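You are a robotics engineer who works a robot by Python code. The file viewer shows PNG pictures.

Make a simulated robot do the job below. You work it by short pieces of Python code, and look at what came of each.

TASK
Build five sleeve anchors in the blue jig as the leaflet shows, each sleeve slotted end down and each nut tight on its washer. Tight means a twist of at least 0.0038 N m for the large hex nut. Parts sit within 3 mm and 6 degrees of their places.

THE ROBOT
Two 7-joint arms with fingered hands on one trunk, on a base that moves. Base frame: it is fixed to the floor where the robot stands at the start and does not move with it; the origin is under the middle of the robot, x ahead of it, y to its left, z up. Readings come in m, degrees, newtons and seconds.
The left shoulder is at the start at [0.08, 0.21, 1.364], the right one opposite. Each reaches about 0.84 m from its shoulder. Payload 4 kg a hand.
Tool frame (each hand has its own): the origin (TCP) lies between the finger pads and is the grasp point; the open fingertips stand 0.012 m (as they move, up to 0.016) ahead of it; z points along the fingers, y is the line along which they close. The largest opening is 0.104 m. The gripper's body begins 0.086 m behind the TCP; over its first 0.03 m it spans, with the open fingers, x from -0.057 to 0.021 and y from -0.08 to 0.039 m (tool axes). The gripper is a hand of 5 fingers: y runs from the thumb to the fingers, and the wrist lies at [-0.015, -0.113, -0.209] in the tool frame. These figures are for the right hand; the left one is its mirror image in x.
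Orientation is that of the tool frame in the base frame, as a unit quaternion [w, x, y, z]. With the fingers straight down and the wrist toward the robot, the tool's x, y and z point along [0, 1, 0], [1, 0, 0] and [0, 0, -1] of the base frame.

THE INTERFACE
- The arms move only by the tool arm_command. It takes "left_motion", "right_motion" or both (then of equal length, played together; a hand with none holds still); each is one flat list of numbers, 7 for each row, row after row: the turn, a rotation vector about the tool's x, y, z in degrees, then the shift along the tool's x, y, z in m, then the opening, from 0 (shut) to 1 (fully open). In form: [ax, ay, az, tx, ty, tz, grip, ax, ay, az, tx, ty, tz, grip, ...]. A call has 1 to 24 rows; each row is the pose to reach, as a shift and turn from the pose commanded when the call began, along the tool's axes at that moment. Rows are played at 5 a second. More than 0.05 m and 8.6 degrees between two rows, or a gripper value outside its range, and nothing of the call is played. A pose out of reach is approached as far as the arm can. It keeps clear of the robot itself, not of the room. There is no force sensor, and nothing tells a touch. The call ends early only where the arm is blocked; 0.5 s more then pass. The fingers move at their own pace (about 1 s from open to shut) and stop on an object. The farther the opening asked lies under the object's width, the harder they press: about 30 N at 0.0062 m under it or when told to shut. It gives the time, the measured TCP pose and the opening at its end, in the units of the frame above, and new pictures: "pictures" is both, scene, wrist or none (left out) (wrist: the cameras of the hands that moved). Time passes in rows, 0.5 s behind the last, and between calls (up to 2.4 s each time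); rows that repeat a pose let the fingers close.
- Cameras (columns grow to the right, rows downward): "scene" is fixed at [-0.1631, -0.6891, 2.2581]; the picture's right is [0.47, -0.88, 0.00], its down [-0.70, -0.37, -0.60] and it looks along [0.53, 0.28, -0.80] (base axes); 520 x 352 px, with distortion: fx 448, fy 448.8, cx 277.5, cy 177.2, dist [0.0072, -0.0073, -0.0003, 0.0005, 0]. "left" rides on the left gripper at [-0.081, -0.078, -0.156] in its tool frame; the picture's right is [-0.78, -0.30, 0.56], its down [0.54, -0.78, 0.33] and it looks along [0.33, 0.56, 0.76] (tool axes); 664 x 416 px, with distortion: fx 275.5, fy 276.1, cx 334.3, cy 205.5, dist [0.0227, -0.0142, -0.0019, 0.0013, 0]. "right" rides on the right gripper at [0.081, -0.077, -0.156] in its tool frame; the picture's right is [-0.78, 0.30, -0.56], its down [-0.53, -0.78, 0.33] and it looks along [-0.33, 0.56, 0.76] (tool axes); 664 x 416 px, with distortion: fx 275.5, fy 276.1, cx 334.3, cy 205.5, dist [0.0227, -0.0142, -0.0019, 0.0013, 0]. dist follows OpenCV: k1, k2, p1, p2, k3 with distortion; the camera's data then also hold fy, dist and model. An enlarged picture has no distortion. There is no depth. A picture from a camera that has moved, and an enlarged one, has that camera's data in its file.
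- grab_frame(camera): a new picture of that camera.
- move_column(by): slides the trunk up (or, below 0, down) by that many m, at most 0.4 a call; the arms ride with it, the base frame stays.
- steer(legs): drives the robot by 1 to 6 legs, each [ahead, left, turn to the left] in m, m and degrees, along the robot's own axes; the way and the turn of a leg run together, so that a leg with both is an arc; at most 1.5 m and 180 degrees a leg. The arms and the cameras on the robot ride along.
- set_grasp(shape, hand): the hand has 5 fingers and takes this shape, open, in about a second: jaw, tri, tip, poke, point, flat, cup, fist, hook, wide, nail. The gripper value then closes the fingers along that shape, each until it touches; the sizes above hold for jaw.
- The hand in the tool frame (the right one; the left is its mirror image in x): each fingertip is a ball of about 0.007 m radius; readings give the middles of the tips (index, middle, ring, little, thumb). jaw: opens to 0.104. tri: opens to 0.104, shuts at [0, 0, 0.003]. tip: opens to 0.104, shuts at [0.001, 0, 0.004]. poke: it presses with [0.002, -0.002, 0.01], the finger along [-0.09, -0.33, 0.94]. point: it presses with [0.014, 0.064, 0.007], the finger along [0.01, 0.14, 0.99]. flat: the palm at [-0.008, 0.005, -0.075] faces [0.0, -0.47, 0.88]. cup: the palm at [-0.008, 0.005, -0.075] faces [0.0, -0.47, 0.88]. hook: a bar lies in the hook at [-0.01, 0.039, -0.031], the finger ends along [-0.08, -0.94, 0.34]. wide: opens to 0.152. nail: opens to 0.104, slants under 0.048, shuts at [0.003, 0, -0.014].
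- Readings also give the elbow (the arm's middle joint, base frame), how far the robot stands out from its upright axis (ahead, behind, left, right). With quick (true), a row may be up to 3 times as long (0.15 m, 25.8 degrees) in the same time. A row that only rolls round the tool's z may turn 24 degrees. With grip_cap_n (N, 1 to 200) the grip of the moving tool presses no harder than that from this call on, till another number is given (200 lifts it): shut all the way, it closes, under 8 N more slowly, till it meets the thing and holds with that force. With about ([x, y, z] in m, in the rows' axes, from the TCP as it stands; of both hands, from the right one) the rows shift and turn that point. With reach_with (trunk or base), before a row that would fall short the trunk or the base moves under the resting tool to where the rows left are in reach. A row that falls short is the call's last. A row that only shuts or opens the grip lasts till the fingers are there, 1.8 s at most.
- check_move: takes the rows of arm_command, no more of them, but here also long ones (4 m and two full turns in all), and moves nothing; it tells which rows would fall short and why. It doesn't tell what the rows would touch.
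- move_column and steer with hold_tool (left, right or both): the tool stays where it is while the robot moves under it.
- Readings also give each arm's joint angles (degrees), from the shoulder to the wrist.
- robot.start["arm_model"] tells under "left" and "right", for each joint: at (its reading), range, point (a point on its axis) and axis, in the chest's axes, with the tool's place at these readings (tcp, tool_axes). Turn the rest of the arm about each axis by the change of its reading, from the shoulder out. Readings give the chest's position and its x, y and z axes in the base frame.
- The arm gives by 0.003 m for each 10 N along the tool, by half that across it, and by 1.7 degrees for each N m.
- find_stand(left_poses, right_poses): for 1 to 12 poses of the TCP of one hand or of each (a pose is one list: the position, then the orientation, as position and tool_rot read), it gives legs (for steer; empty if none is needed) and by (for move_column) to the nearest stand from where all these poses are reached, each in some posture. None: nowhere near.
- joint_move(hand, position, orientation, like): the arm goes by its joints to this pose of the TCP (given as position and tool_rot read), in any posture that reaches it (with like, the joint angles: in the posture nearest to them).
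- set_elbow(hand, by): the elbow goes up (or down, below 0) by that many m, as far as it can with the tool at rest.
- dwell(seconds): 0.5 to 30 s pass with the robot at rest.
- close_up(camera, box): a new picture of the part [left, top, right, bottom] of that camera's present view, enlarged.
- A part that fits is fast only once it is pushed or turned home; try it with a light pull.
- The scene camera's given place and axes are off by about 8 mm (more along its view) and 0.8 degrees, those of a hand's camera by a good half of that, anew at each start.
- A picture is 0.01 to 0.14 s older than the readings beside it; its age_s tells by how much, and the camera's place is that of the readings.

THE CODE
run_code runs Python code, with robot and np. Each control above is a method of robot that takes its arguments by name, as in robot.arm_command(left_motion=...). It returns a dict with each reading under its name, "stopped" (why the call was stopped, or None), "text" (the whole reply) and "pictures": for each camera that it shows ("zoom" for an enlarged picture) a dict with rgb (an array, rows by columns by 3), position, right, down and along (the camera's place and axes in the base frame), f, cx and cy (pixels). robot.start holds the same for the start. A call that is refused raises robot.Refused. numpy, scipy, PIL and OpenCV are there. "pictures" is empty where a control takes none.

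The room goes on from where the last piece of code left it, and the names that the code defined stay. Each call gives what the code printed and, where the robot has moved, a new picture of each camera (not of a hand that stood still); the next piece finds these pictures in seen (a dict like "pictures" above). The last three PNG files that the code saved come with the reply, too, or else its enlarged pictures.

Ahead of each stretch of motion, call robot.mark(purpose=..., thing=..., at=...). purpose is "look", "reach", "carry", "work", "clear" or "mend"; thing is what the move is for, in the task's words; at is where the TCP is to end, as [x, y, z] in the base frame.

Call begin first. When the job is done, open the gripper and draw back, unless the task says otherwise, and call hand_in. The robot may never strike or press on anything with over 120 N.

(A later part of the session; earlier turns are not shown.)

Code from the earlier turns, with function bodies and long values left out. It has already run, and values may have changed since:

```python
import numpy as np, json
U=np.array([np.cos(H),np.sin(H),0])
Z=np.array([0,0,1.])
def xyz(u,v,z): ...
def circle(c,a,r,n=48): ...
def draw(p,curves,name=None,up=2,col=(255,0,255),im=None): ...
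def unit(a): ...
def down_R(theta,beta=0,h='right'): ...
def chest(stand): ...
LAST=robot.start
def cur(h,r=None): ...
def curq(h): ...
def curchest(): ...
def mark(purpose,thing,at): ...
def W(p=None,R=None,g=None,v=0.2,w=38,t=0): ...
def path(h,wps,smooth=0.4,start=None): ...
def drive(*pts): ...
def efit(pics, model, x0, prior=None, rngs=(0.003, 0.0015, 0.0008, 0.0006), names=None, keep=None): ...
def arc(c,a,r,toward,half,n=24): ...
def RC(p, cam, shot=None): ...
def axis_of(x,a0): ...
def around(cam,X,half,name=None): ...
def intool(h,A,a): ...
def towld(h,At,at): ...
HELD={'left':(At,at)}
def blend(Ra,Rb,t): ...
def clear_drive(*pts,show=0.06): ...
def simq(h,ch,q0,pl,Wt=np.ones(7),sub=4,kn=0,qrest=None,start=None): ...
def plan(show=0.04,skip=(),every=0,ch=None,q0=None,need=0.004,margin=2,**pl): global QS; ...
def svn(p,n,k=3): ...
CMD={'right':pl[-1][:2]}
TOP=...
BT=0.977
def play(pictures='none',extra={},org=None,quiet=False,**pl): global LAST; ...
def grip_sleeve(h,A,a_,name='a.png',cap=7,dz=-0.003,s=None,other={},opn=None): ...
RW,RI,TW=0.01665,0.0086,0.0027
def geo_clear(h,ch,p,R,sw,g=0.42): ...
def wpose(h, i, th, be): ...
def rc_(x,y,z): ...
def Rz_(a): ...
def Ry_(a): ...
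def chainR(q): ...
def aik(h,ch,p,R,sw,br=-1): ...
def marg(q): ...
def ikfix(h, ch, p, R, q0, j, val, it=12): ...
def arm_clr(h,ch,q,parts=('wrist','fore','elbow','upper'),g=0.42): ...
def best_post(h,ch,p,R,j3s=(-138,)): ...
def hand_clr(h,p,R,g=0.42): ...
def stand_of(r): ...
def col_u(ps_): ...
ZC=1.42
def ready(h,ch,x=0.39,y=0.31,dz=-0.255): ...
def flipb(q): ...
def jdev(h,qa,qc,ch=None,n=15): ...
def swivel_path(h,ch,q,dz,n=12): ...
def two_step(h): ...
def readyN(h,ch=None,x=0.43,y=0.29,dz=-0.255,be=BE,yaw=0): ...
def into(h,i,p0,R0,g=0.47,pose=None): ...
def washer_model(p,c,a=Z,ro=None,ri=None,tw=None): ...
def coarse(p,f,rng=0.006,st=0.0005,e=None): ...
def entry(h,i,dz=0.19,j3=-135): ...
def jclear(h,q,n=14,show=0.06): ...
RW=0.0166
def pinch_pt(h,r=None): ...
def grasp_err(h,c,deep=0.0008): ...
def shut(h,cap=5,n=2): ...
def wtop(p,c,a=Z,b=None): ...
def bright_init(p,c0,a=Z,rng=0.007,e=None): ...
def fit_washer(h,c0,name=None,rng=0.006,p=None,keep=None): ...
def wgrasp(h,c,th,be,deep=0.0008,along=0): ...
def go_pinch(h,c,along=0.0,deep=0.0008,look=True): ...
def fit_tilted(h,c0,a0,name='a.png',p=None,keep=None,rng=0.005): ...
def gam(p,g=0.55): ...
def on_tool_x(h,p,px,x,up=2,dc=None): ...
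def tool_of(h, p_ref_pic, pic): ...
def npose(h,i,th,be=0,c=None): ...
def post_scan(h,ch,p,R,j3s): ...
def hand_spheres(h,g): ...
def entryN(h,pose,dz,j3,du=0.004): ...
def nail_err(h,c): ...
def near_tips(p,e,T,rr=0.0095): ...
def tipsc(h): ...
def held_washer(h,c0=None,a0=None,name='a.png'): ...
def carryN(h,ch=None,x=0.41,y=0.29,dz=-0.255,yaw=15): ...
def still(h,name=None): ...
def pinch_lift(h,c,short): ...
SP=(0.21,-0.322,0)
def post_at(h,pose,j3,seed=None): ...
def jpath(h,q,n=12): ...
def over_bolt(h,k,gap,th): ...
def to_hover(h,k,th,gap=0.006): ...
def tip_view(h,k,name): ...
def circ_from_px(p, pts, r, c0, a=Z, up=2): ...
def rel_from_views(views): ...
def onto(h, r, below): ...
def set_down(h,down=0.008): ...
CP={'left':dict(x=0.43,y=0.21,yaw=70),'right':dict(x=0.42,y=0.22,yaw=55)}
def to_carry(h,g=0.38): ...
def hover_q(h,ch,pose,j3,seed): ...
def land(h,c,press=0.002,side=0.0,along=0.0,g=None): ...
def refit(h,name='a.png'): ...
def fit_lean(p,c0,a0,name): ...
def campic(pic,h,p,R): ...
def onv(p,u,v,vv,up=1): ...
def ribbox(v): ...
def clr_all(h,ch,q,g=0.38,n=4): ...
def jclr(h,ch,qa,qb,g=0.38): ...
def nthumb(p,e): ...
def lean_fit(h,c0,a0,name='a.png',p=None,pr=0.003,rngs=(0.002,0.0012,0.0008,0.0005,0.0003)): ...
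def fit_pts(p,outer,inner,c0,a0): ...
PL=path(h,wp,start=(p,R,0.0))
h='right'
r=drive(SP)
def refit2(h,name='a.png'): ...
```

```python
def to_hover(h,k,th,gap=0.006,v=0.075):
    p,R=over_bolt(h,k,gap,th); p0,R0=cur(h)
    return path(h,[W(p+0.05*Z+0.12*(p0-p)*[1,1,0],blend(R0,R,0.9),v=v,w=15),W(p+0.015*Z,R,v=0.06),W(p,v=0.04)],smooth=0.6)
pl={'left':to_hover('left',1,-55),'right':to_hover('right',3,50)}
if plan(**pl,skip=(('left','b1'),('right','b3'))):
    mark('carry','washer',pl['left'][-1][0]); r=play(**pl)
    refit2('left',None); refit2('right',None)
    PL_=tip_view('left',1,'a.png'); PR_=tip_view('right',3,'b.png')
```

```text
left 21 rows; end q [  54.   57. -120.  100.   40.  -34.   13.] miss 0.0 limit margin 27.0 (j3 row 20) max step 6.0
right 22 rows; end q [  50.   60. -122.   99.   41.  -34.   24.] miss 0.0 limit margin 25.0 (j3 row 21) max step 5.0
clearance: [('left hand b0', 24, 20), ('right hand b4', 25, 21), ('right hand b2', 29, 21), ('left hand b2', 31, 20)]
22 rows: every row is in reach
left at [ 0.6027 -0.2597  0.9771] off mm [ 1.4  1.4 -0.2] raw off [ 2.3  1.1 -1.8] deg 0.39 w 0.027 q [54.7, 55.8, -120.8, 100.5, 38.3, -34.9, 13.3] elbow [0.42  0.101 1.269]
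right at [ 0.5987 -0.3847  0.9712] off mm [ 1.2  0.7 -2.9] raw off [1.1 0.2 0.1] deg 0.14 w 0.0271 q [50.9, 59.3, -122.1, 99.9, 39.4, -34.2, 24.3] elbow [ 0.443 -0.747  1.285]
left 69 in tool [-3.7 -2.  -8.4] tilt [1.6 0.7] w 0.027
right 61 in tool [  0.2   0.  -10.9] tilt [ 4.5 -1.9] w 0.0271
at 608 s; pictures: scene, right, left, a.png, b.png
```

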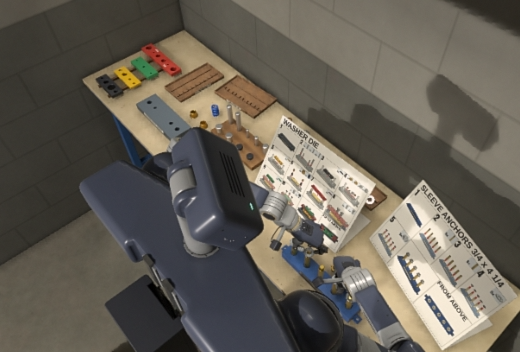

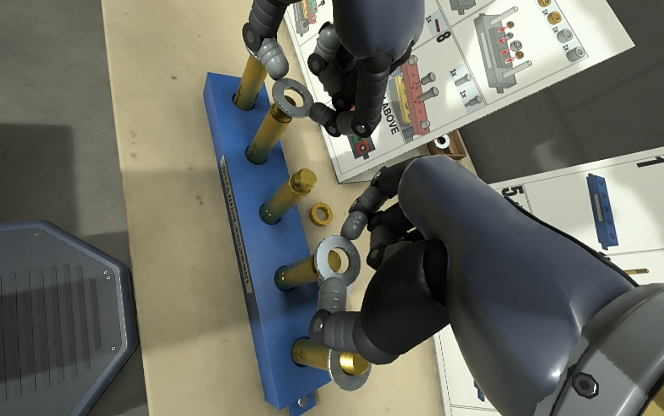

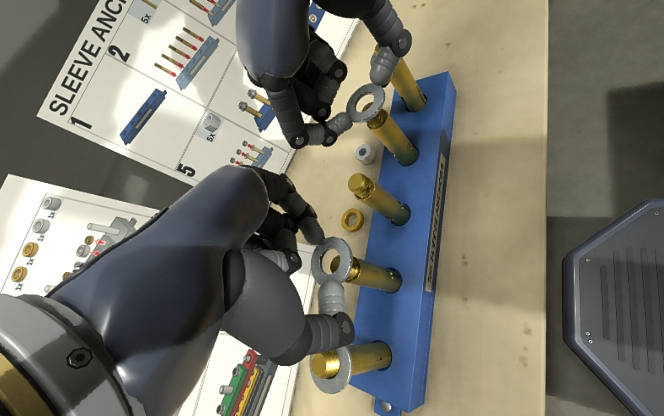

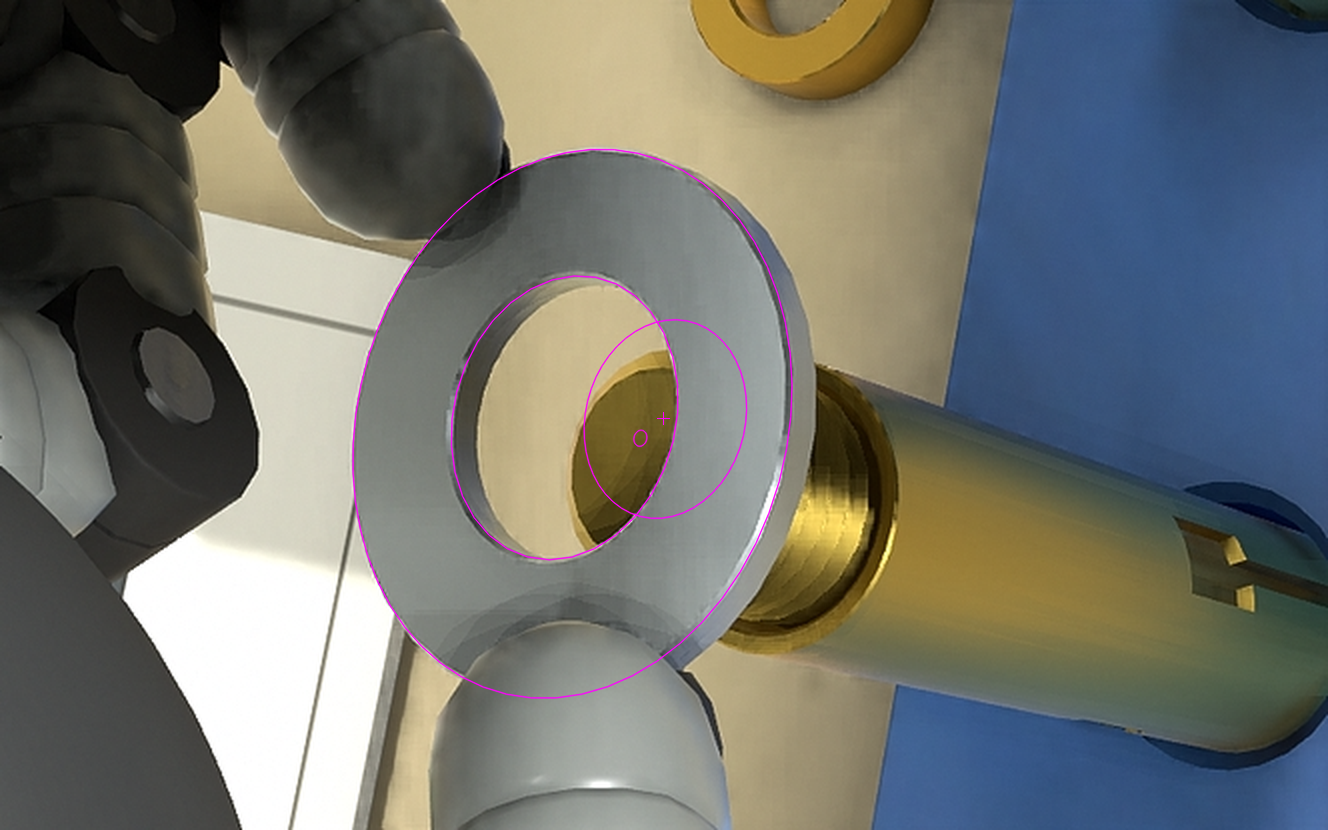

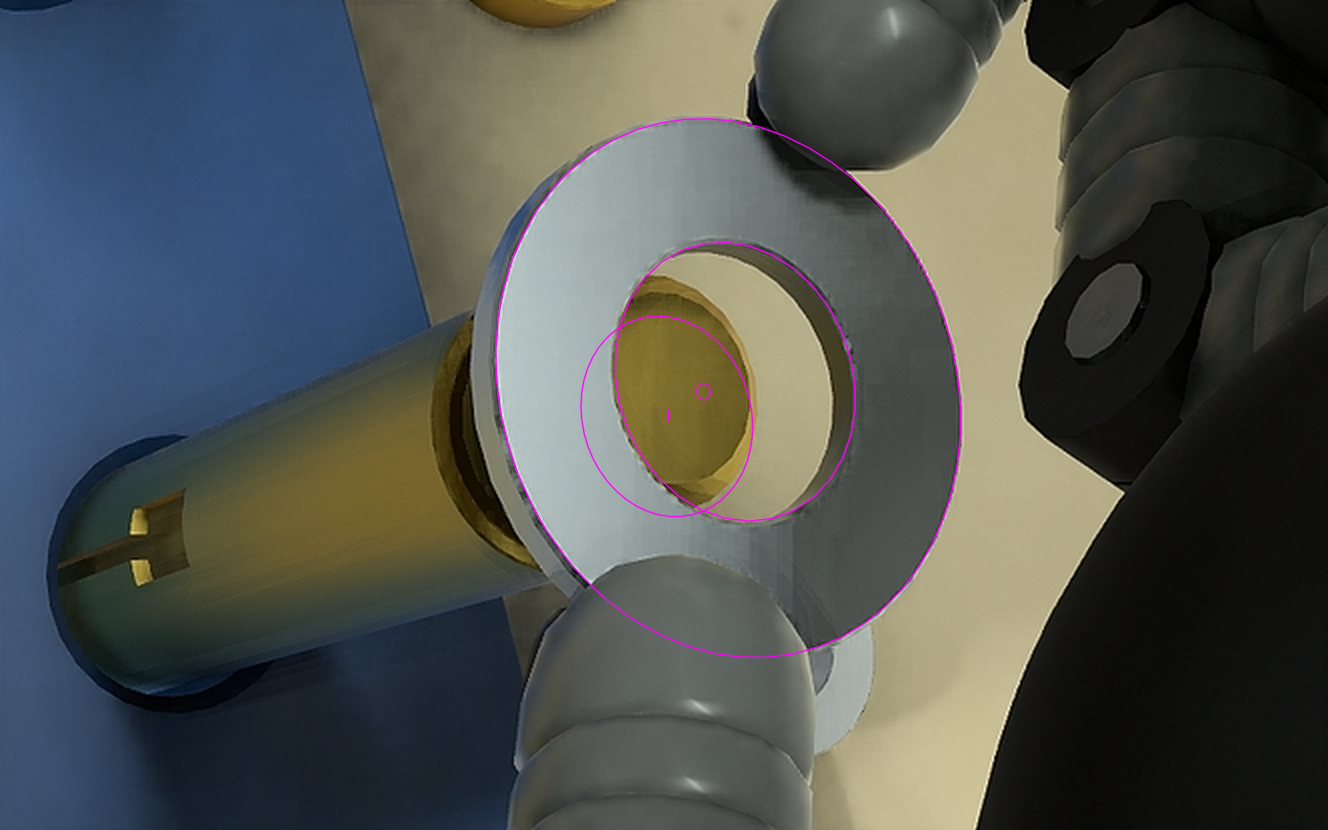

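```python
def other_view(h,k,name,cam=None):
    cam=cam or ('right' if h=='left' else 'left'); cw,aw=towld(h,*HELD[h]); c=np.r_[TOP[k][:2],BT]
    po=RC(around(cam,[c,cw],0.024),cam); draw(po,[circle(c,Z,0.0062)]+wtop(po,cw,aw,0),name); return po
OL=other_view('left',1,'a.png'); OR_=other_view('right',3,'b.png')
```

```text
at 608 s; pictures: a.png, b.png
```

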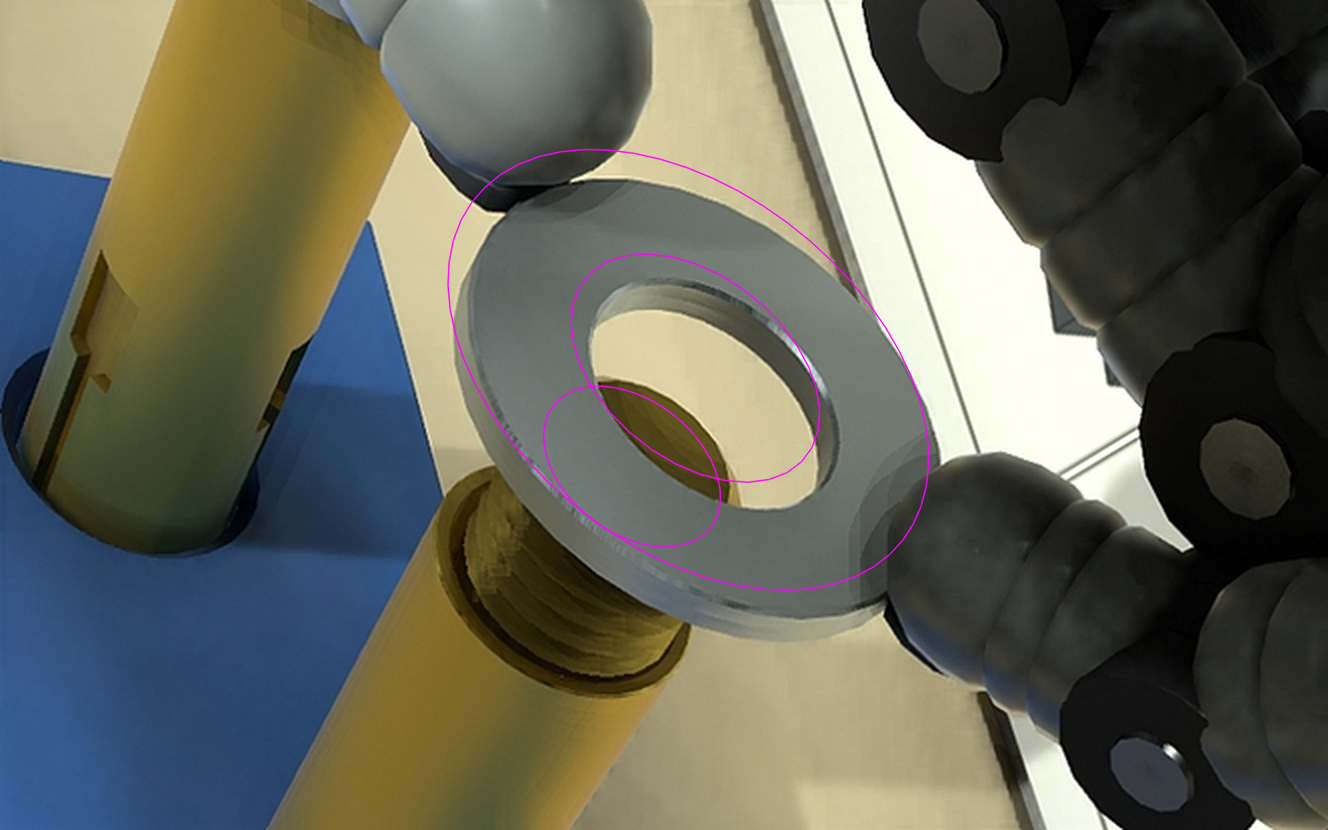

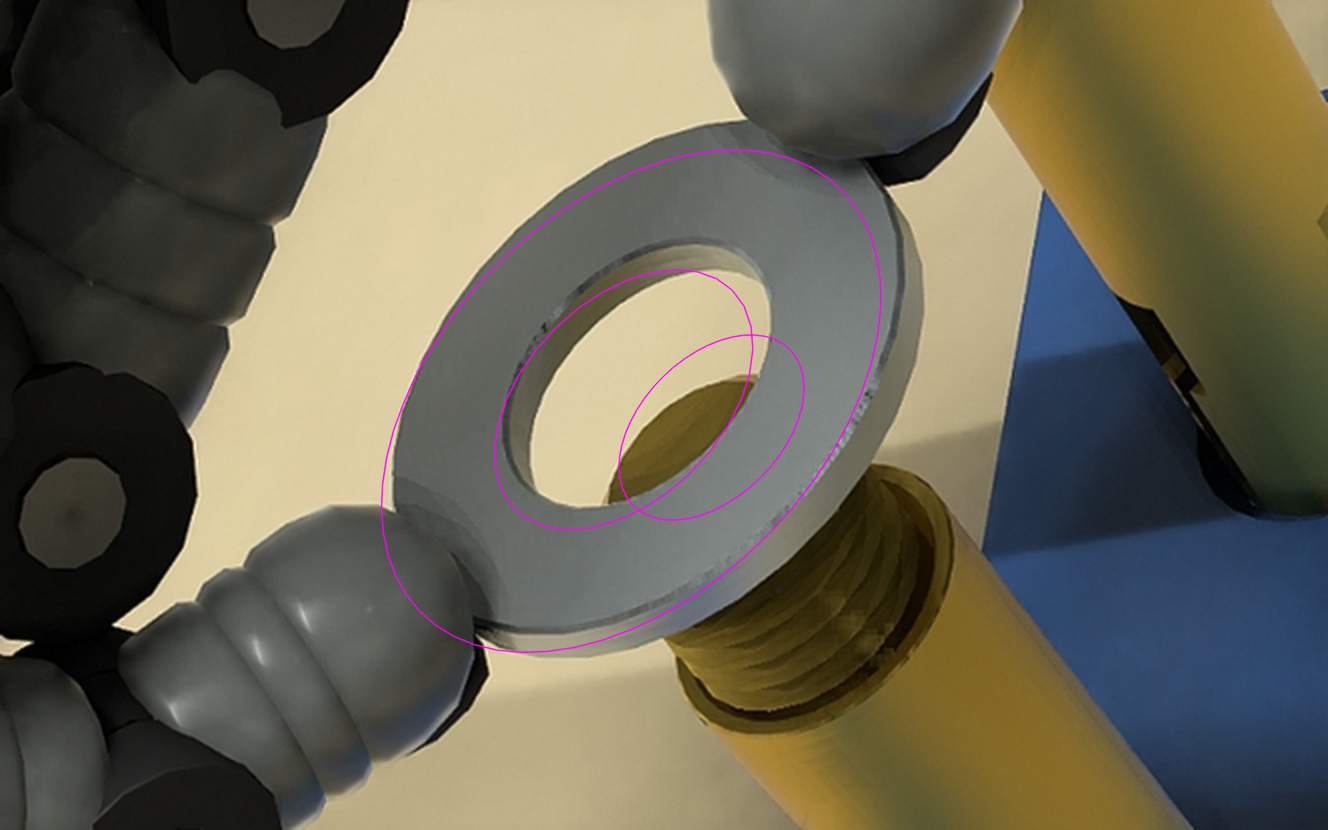

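```python
def offs(h,k,own_,oth,tip_o,sl_o,hole_x,tip_x,sl_x):
    cw,aw=towld(h,*HELD[h]); c=np.r_[TOP[k][:2],BT]
    cw2=circ_from_px(oth,hole_x,RI+0.0001,cw,aw)
    r1=rel_from_views([(own_,cw,circ_from_px(own_,tip_o,0.0062,c)),(oth,cw2,circ_from_px(oth,tip_x,0.0062,c))])
    cs=c-0.014*Z; s1=circ_from_px(own_,sl_o,0.0095,cs); s2=circ_from_px(oth,sl_x,0.0095,cs)
    def sc(p,cw_,s): o=np.array(p['position']); return (p,cw_,s)
    r2=rel_from_views([(own_,cw,s1),(oth,cw2,s2)]); return r1,r2
rl=offs('left',1,PL_,OL,[(668,368),(630,372),(595,400),(575,445),(573,490),(590,535)],[(820,365),(870,405),(898,490),(885,560),(840,625),(785,653),(725,642)],[(660,279),(720,290),(790,335),(835,410),(835,470),(790,508),(720,502),(650,458),(600,395),(590,340),(615,295)],[(600,380),(650,385),(695,420),(725,465),(732,495)],[(495,466),(455,485),(438,530),(455,595),(510,660),(590,696),(660,685),(690,635)])
rr=offs('right',3,PR_,OR_,[(640,296),(680,295),(725,330),(750,385),(742,440),(715,475),(680,485)],[(470,322),(440,365),(432,430),(455,505),(500,552),(535,568)],[(705,238),(755,255),(772,310),(755,380),(700,455),(630,502),(560,503),(515,480),(502,425),(540,335),(620,262)],[(752,382),(710,382),(660,412),(622,458),(610,500)],[(875,463),(925,478),(953,535),(940,605),(885,680),(810,725),(740,735),(690,705),(677,660)])
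```

```text
resid [-0.02 -0.01  0.1  -0.1  -0.02  0.07  0.03 -0.14  0.08  0.04 -0.05]
  resid [-0.16  0.03  0.1   0.   -0.07 -0.06]
  resid [-0.06  0.22 -0.16 -0.08  0.13]
tip - washer top (u,v,z) mm [-1.2  1.5 -8.7] resid [ 0.02  0.13  0.08 -0.11]
  resid [ 0.11 -0.02 -0.   -0.06  0.01  0.14 -0.03]
  resid [-0.16  0.07 -0.09 -0.23 -0.05  0.1   0.02 -0.36]
tip - washer top (u,v,z) mm [ -1.2   1.9 -22.5] resid [-0.02 -0.13 -0.08  0.1 ]
  resid [0.31 0.55 0.18 0.04 0.13 0.41 0.04 0.41 0.38 0.07 0.1 ]
  resid [-0.24 -0.02 -0.09  0.1  -0.02 -0.05 -0.26]
  resid [-0.14  0.09  0.01  0.05 -0.12]
tip - washer top (u,v,z) mm [ 0.2  0.9 -8.4] resid [-0.   -0.07  0.05  0.05]
  resid [-0.16  0.07  0.03  0.06 -0.03 -0.1 ]
  resid [-0.01  0.17  0.08  0.05 -0.02 -0.1   0.13  0.18  0.02]
tip - washer top (u,v,z) mm [  0.    0.9 -22.4] resid [ 0.    0.04 -0.03 -0.03]
at 608 s; pictures: none, as the robot has not moved
```

```python
rL=rl[0]*[1,1,1]; rL[:2]=0.7*rl[0][:2]+0.3*rl[1][:2]; rR=rr[0].copy(); rR[:2]=0.7*rr[0][:2]+0.3*rr[1][:2]
pl={'left':onto('left',rL,0.001),'right':onto('right',rR,0.001)}
if plan(**pl,skip=(('left','b1'),('right','b3'))):
    mark('carry','washer',pl['left'][-1][0]); r=play(**pl,org=CMD)
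    tip_view('left',1,'a.png'); tip_view('right',3,'b.png')
```

```text
left 8 rows; end q [  55.   55. -122.   99.   38.  -34.   13.] miss 0.0 limit margin 25.0 (j3 row 7) max step 1.0
right 7 rows; end q [  50.   59. -123.   97.   42.  -32.   23.] miss 0.0 limit margin 24.0 (j3 row 6) max step 1.0
clearance: [('left hand b0', 17, 7), ('right hand b4', 20, 6), ('right hand b2', 24, 6), ('left hand b2', 27, 7)]
8 rows: every row is in reach
left at [ 0.6025 -0.258   0.9667] off mm [ 2.3  1.5 -0.9] raw off [ 1.3  1.8 -1. ] deg 0.24 w 0.027 q [55.2, 55.0, -121.8, 99.2, 37.6, -33.7, 12.8] elbow [0.415 0.103 1.266]
right at [ 0.5989 -0.3822  0.964 ] off mm [ 1.4  2.1 -0.7] raw off [0.3 2.3 0.2] deg 0.26 w 0.0272 q [49.7, 59.1, -122.4, 97.5, 41.7, -32.6, 23.3] elbow [ 0.448 -0.747  1.281]
at 610 s; pictures: scene, right, left, a.png, b.png
```

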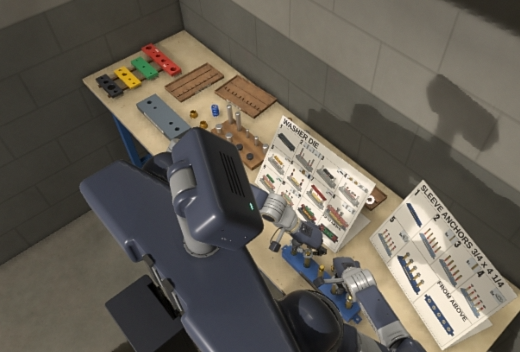

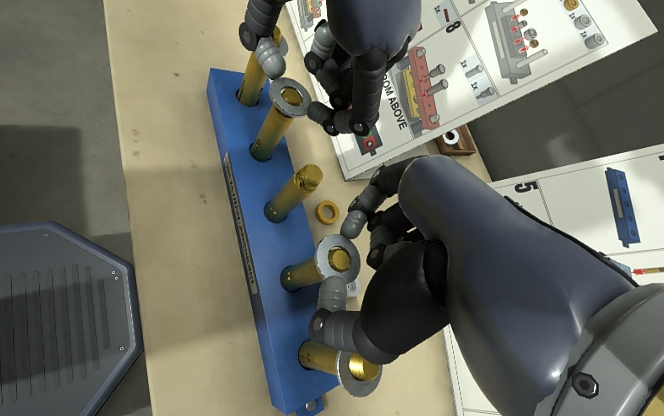

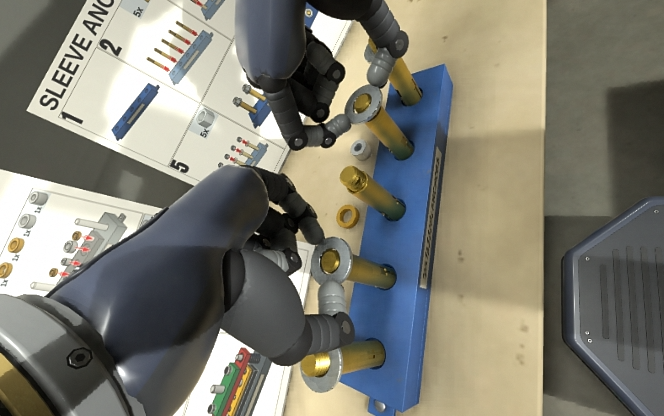

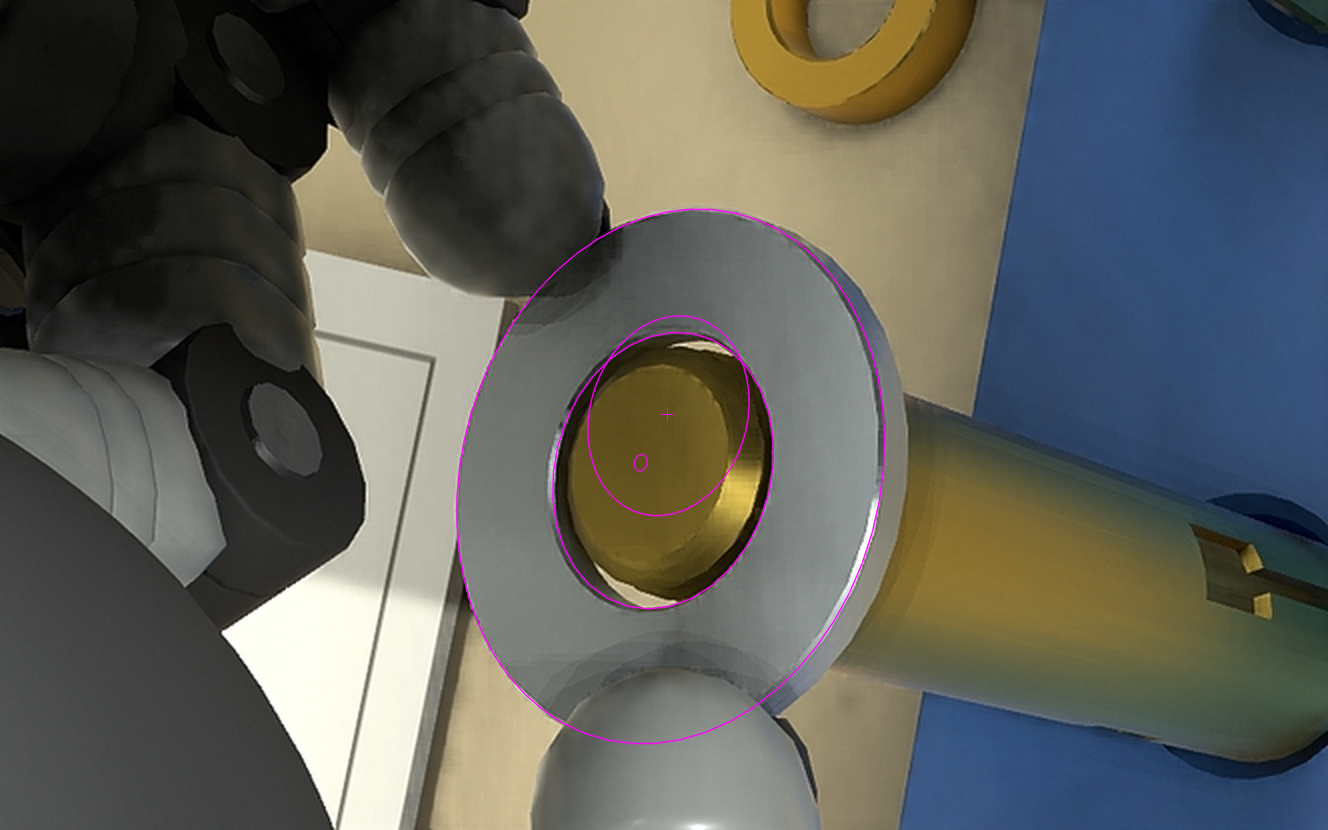

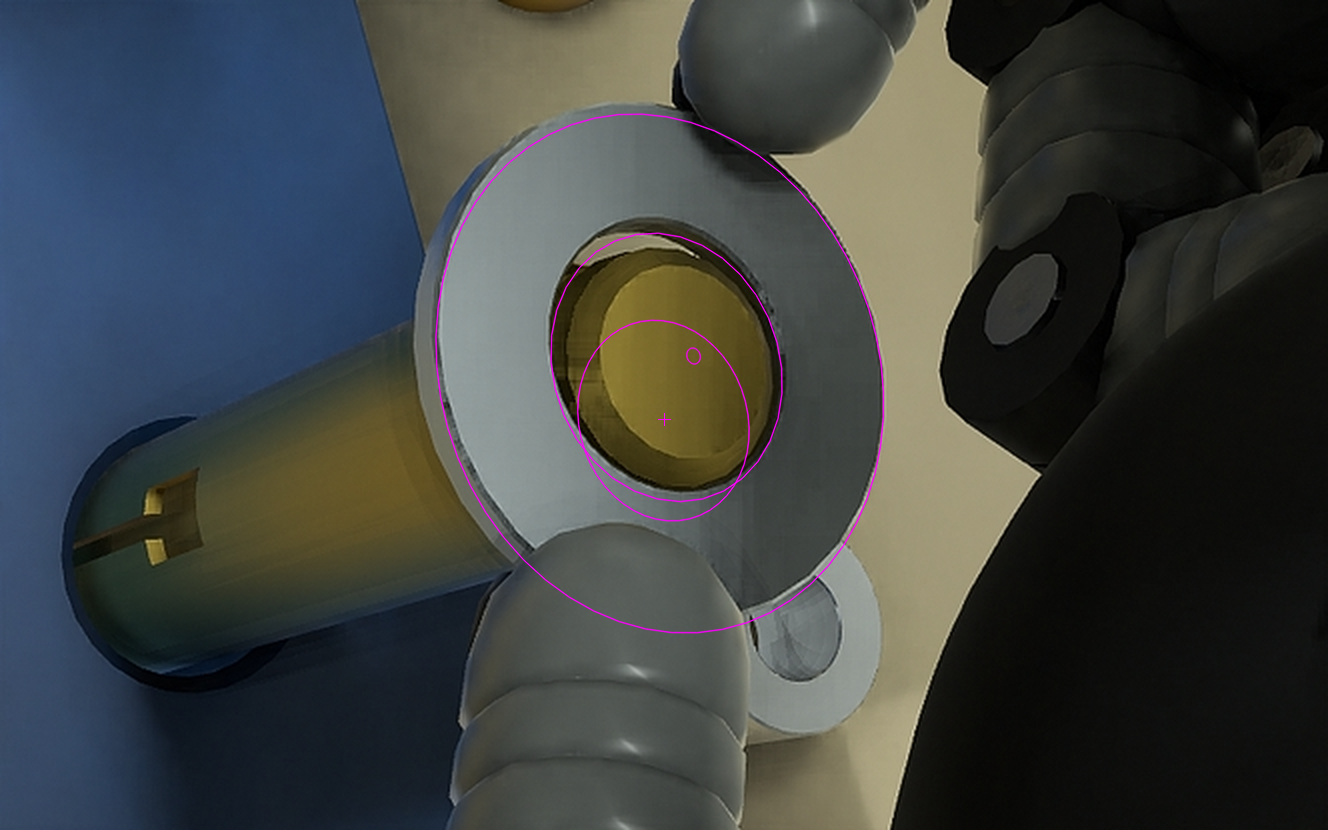

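```python
pl={'left':set_down('left',0.009),'right':set_down('right',0.009)}
if plan(**pl,skip=(('left','b1'),('right','b3'))):
    mark('clear','washer',pl['left'][-1][0]); r=play(**pl,org=CMD)
    svn(RC(around('left',[TOP[1],TOP[1]-0.02*Z],0.026),'left'),'a.png',2); svn(RC(around('right',[TOP[3],TOP[3]-0.02*Z],0.026),'right'),'b.png',2)
```

```text
left 11 rows; end q [  55.   57. -120.  102.   40.  -36.   13.] miss 0.0 limit margin 25.0 (j3 row 4) max step 2.0
right 11 rows; end q [  50.   62. -121.  101.   44.  -34.   24.] miss 0.0 limit margin 24.0 (j3 row 4) max step 2.0
clearance: [('left hand b0', 9, 6), ('right hand b4', 14, 6), ('right hand b2', 19, 6), ('left hand b2', 19, 6), ('L hand R hand', 33, 9)]
11 rows: every row is in reach
left at [ 0.6014 -0.2574  0.9877] off mm [ 1.3  2.1 -0.9] raw off [ 2.1  1.7 -1.3] deg 0.23 w 0.0351 q [55.3, 57.0, -120.2, 102.6, 39.2, -36.2, 13.3] elbow [0.423 0.108 1.273]
right at [ 0.5993 -0.3849  0.9838] off mm [ 1.8 -0.6 -1.9] raw off [ 0.4 -0.2  0.6] deg 0.26 w 0.0344 q [50.3, 61.3, -120.9, 101.0, 43.2, -35.0, 23.7] elbow [ 0.447 -0.751  1.29 ]
at 613 s; pictures: scene, right, left, a.png, b.png
```

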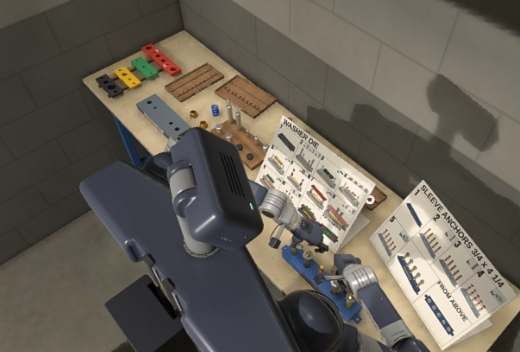

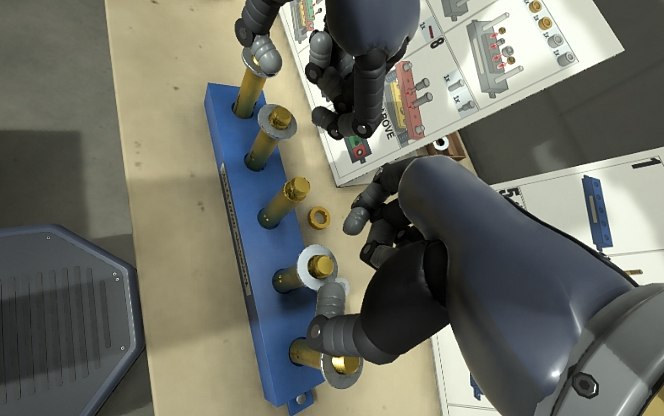

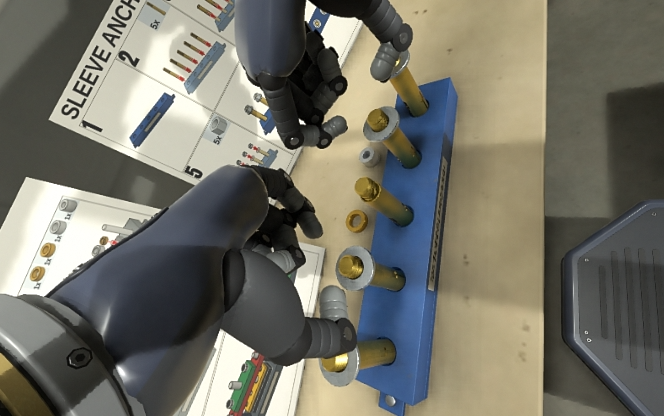

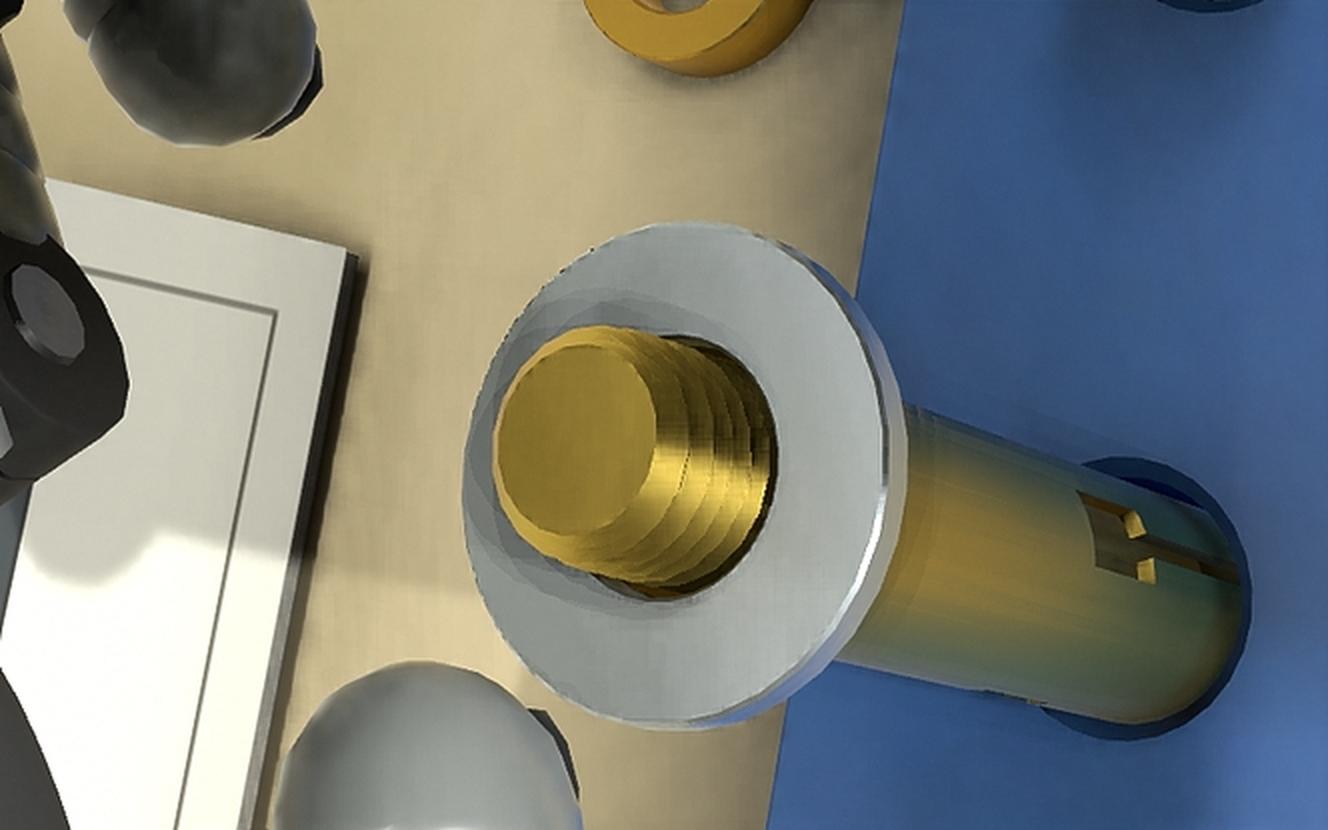

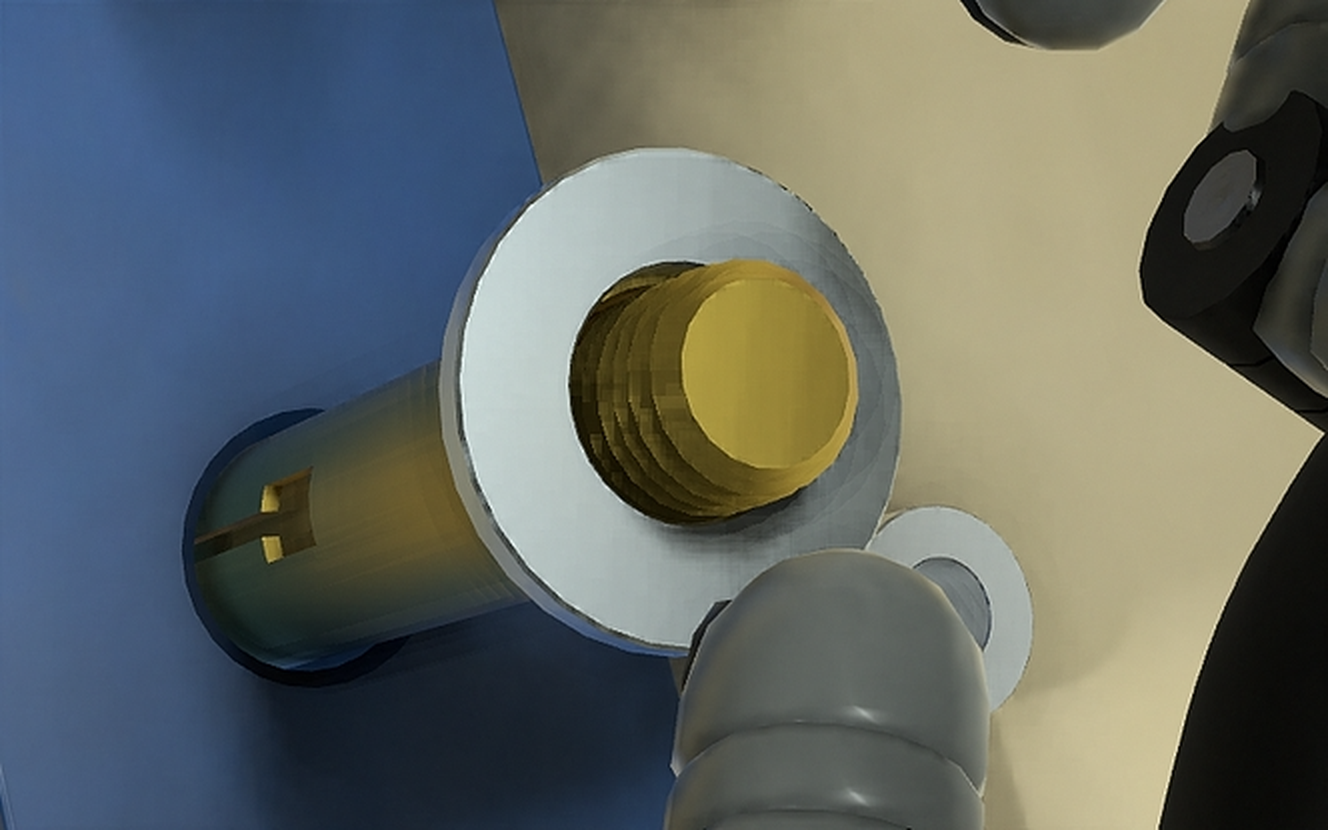

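```python
CP['right']=dict(x=0.36,y=0.24,yaw=25); CP['left']=dict(x=0.385,y=0.22,yaw=70)
pl={h:to_carry(h,0.36) for h in ('left','right')}; print(plan(**pl)); QC={h:QS[h][-1] for h in QS}
h='left'; c4=xyz(0.9668,-0.213,0.8763); a4=unit(-0.47*U+0.883*Z)
for st in ((0.487,-0.28,-15),(0.487,-0.25,-15),(0.48,-0.28,-20),(0.487,-0.31,-15)):
    ch=chest((*st,ZC+0.004)); print(st,[(h2,clr_all(h2,ch,QC[h2],n=1)) for h2 in QC])
    for th,be in ((-87,0),(-92,0),(-92,-5)):
        R=wpose(h,0,th,be)[1]; p=c4-R@np.array([-0.002,-0.002,-0.010]); 
        for j3 in (-120,-130):
            q,e=ikfix(h,ch,p,R,np.radians([47,66,-130,62,141,-30,-93]),2,np.radians(j3),30); print('  ',th,be,j3,np.degrees(q).round(0),round(e,4),clr_all(h,ch,q,n=3))
    R=down_R(-87); pm=xyz(0.978,-0.205,0.90); q,e=ikfix(h,ch,pm,R,np.radians([47,66,-130,62,141,-30,-93]),2,np.radians(-126),30); print('  entry',jclr(h,ch,QC[h],q))
```

```text
left 10 rows; end q [ 78.  88. -99. 110. 112. -55. -48.] miss 0.0 limit margin 28.0 (j3 row 0) max step 14.0
right 11 rows; end q [  91.   91. -104.  131.   68.  -43.   23.] miss 0.0 limit margin 16.0 (j4 row 10) max step 6.0
clearance: [('right hand b3', 23, 0), ('left hand b1', 27, 0), ('L hand R hand', 33, 0), ('left hand b0', 35, 0), ('right hand b2', 36, 0), ('right hand b4', 37, 0)]
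11 rows: every row is in reach
True
(0.487, -0.28, -15) [('left', [(71, 'hand', 'card1')]), ('right', [(114, 'hand', 'card2')])]
   -87 0 -120 [  51.   56. -120.   59.  121.  -34.  -87.] 0.0 [(11, 'fore', 'card1'), (42, 'wrist', 'wall'), (43, 'hand', 'rib1')]
   -87 0 -130 [  46.   61. -130.   59.  141.  -29.  -95.] 0.0 [(27, 'fore', 'card1'), (40, 'wrist', 'wall'), (43, 'hand', 'rib1')]
   -92 0 -120 [  48.   56. -120.   56.  125.  -37.  -93.] 0.0 [(18, 'fore', 'card1'), (32, 'wrist', 'wall'), (40, 'fore', 'wall')]
   -92 0 -130 [  44.   62. -130.   56.  143.  -33. -101.] 0.0 [(30, 'wrist', 'wall'), (33, 'fore', 'card1'), (40, 'fore', 'wall')]
   -92 -5 -120 [  52.   55. -120.   61.  118.  -33.  -92.] 0.0 [(6, 'fore', 'card1'), (43, 'hand', 'card1'), (45, 'hand', 'rib1')]
   -92 -5 -130 [  47.   61. -130.   61.  139.  -27. -101.] 0.0 [(21, 'fore', 'card1'), (43, 'hand', 'card1'), (45, 'hand', 'rib1')]
  entry [(12, 'hand', 'card1'), (26, 'wrist', 'wall'), (30, 'hand', 'wall'), (36, 'fore', 'wall')]
(0.487, -0.25, -15) [('left', [(71, 'hand', 'card1')]), ('right', [(122, 'hand', 'card2')])]
   -87 0 -120 [  46.   56. -120.   59.  121.  -31.  -83.] 0.0 [(15, 'fore', 'card1'), (41, 'wrist', 'wall'), (43, 'hand', 'rib1')]
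   -87 0 -130 [  41.   61. -130.   59.  142.  -26.  -92.] 0.0001 [(31, 'fore', 'card1'), (41, 'wrist', 'wall'), (43, 'hand', 'rib1')]
   -92 0 -120 [  43.   56. -120.   56.  125.  -35.  -89.] 0.0 [(22, 'fore', 'card1'), (32, 'wrist', 'wall'), (40, 'fore', 'wall')]
   -92 0 -130 [  39.   62. -130.   56.  145.  -30.  -98.] 0.0001 [(31, 'wrist', 'wall'), (37, 'fore', 'card1'), (40, 'fore', 'wall')]
   -92 -5 -120 [  47.   55. -120.   61.  118.  -30.  -88.] 0.0002 [(10, 'fore', 'card1'), (43, 'hand', 'card1'), (45, 'hand', 'rib1')]
   -92 -5 -130 [  42.   61. -130.   61.  140.  -24.  -98.] 0.0001 [(25, 'fore', 'card1'), (43, 'hand', 'card1'), (45, 'hand', 'rib1')]
  entry [(13, 'hand', 'card1'), (25, 'wrist', 'wall'), (30, 'hand', 'wall'), (35, 'fore', 'wall')]
(0.48, -0.28, -20) [('left', [(73, 'hand', 'card1')]), ('right', [(136, 'hand', 'card2')])]
   -87 0 -120 [  60.   55. -120.   61.  118.  -35.  -86.] 0.0 [(9, 'fore', 'card1'), (42, 'wrist', 'wall'), (43, 'hand', 'rib1')]
   -87 0 -130 [  54.   61. -130.   61.  138.  -29.  -95.] 0.0001 [(26, 'fore', 'card1'), (40, 'wrist', 'wall'), (43, 'hand', 'rib1')]
   -92 0 -120 [  57.   56. -120.   59.  121.  -38.  -92.] 0.0 [(17, 'fore', 'card1'), (32, 'wrist', 'wall'), (40, 'fore', 'wall')]
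   -92 0 -130 [  52.   61. -130.   59.  140.  -33. -100.] 0.0 [(30, 'wrist', 'wall'), (33, 'fore', 'card1'), (40, 'fore', 'wall')]
   -92 -5 -120 [  61.   54. -120.   63.  115.  -33.  -92.] 0.0 [(4, 'fore', 'card1'), (43, 'hand', 'card1'), (45, 'hand', 'rib1')]
   -92 -5 -130 [  56.   61. -130.   63.  135.  -27. -101.] 0.0001 [(21, 'fore', 'card1'), (43, 'hand', 'card1'), (45, 'hand', 'rib1')]
  entry [(14, 'hand', 'card1'), (23, 'wrist', 'wall'), (29, 'hand', 'wall'), (34, 'fore', 'wall')]
(0.487, -0.31, -15) [('left', [(71, 'hand', 'card1')]), ('right', [(107, 'hand', 'card2')])]
   -87 0 -120 [  55.   56. -120.   59.  121.  -37.  -91.] 0.0 [(7, 'fore', 'card1'), (41, 'wrist', 'wall'), (43, 'hand', 'rib1')]
   -87 0 -130 [  51.   61. -130.   59.  141.  -31.  -99.] 0.0 [(24, 'fore', 'card1'), (39, 'wrist', 'wall'), (43, 'hand', 'rib1')]
   -92 0 -120 [  53.   56. -120.   56.  124.  -40.  -96.] 0.0 [(14, 'fore', 'card1'), (31, 'wrist', 'wall'), (40, 'fore', 'wall')]
   -92 0 -130 [  49.   62. -130.   56.  143.  -35. -103.] 0.0 [(29, 'wrist', 'wall'), (30, 'fore', 'card1'), (40, 'fore', 'wall')]
   -92 -5 -120 [  57.   55. -120.   61.  119.  -35.  -96.] 0.0 [(3, 'fore', 'card1'), (43, 'hand', 'card1'), (45, 'hand', 'rib1')]
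   -92 -5 -130 [  52.   61. -130.   61.  139.  -30. -105.] 0.0 [(18, 'fore', 'card1'), (43, 'hand', 'card1'), (45, 'hand', 'rib1')]
  entry [(12, 'hand', 'card1'), (27, 'wrist', 'wall'), (29, 'hand', 'wall'), (37, 'fore', 'wall')]
at 613 s; pictures: scene
```

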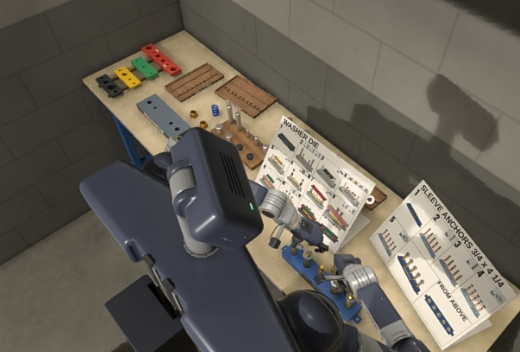

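```python
S3=(0.487,-0.25,-15); ch=chest((*S3,ZC+0.004)); h='left'; res=[]
for x in (0.385,0.40,0.415,0.43):
  for y in (0.19,0.22):
    CP[h]=dict(x=x,y=y,yaw=70); Q=simq(h,curchest(),curq(h),to_carry(h))
    for um in (0.976,0.982):
      for th in (-87,-90):
        q,e=ikfix(h,ch,xyz(um,-0.208,0.90),down_R(th),np.radians([41,66,-130,62,141,-30,-93]),2,np.radians(-130),30); c=jclr(h,ch,Q[-1],q); res.append((c[0][0],x,y,um,th,c[:3]))
for r_ in sorted(res,key=lambda t:-t[0])[:8]: print(r_)
```

```text
(18, 0.4, 0.22, 0.982, -90, [(18, 'hand', 'card1'), (18, 'wrist', 'wall'), (27, 'fore', 'wall')])
(18, 0.415, 0.22, 0.982, -87, [(18, 'hand', 'card1'), (18, 'wrist', 'wall'), (27, 'hand', 'wall')])
(17, 0.415, 0.19, 0.982, -90, [(17, 'hand', 'card1'), (17, 'wrist', 'wall'), (27, 'fore', 'wall')])
(16, 0.385, 0.22, 0.982, -90, [(16, 'hand', 'card1'), (20, 'wrist', 'wall'), (29, 'fore', 'wall')])
(16, 0.415, 0.22, 0.976, -90, [(16, 'hand', 'card1'), (18, 'wrist', 'wall'), (28, 'fore', 'wall')])
(16, 0.43, 0.19, 0.976, -90, [(16, 'hand', 'card1'), (16, 'wrist', 'wall'), (28, 'fore', 'wall')])
(16, 0.43, 0.19, 0.982, -87, [(16, 'wrist', 'wall'), (17, 'hand', 'card1'), (28, 'fore', 'wall')])
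(15, 0.4, 0.19, 0.982, -90, [(15, 'hand', 'card1'), (20, 'wrist', 'wall'), (29, 'fore', 'wall')])
at 613 s; pictures: none, as the robot has not moved
```

```python
CP['left']=dict(x=0.405,y=0.22,yaw=70); CP['right']=dict(x=0.38,y=0.25,yaw=30)
pl={h:to_carry(h,0.36) for h in ('left','right')}
if plan(**pl):
    mark('reach','washer',c4); r=play(**pl,org=CMD)
    if clear_drive(S3)>0.02:
        r=drive(S3); h='left'; EN=(xyz(0.981,-0.208,0.90),down_R(-89)); q=post_at(h,EN,-134,seed=np.radians([41,66,-130,62,141,-30,-93])); print(np.degrees(q).round(0)); print(jclear(h,q))
        q=post_at(h,EN,-130,seed=q); print(jclear(h,q))
        pl_=RC(around('left',[c4],0.05),'left'); draw(pl_,[circle(c4,a4,RW)],'a.png')
```

```text
left 10 rows; end q [ 75.  87. -98. 106. 112. -56. -48.] miss 0.0 limit margin 28.0 (j3 row 0) max step 14.0
right 11 rows; end q [  88.   94. -105.  124.   79.  -39.   10.] miss 0.0 limit margin 19.0 (j1 row 10) max step 7.0
clearance: [('right hand b3', 23, 0), ('left hand b1', 27, 0), ('L hand R hand', 33, 0), ('left hand b0', 35, 0), ('right hand b2', 36, 0), ('right hand b4', 37, 0)]
11 rows: every row is in reach
left at [ 0.6174 -0.1047  1.171 ] off mm [ 0.5 -0.4 -0.6] raw off [0.9 1.1 0.3] deg 0.13 w 0.037 q [74.9, 88.2, -98.9, 106.0, 112.8, -54.5, -48.8] elbow [0.347 0.182 1.422]
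right at [ 0.5931 -0.574   1.1722] off mm [0.6 0.4 0.6] raw off [0.5 0.5 0.7] deg 0.15 w 0.0358 q [88.1, 94.7, -104.7, 125.0, 78.7, -38.8, 10.7] elbow [ 0.28  -0.833  1.459]
drive clearance: [('left hand card1', 52)]
stand (array([ 0.485 , -0.2498,  1.4277]), np.float64(-15.19301846357516), [0.3664, -0.3968, -34.8])
[  40.   69. -134.   61.  152.  -28.  -97.]
dev [0.037 0.    0.296] min z 0.9
clearance: [('left hand card1', 14, 10), ('left wrist wall', 22, 9), ('left fore wall', 31, 10), ('left hand wall', 32, 13), ('left hand table', 46, 13)]
0.013831315365666765
dev [0.035 0.    0.294] min z 0.9
clearance: [('left hand card1', 17, 10), ('left wrist wall', 19, 9), ('left fore wall', 29, 10), ('left hand wall', 29, 10), ('left hand table', 46, 13), ('left fore card1', 57, 13)]
0.016628435536750648
at 618 s; pictures: scene, right, left, a.png
```

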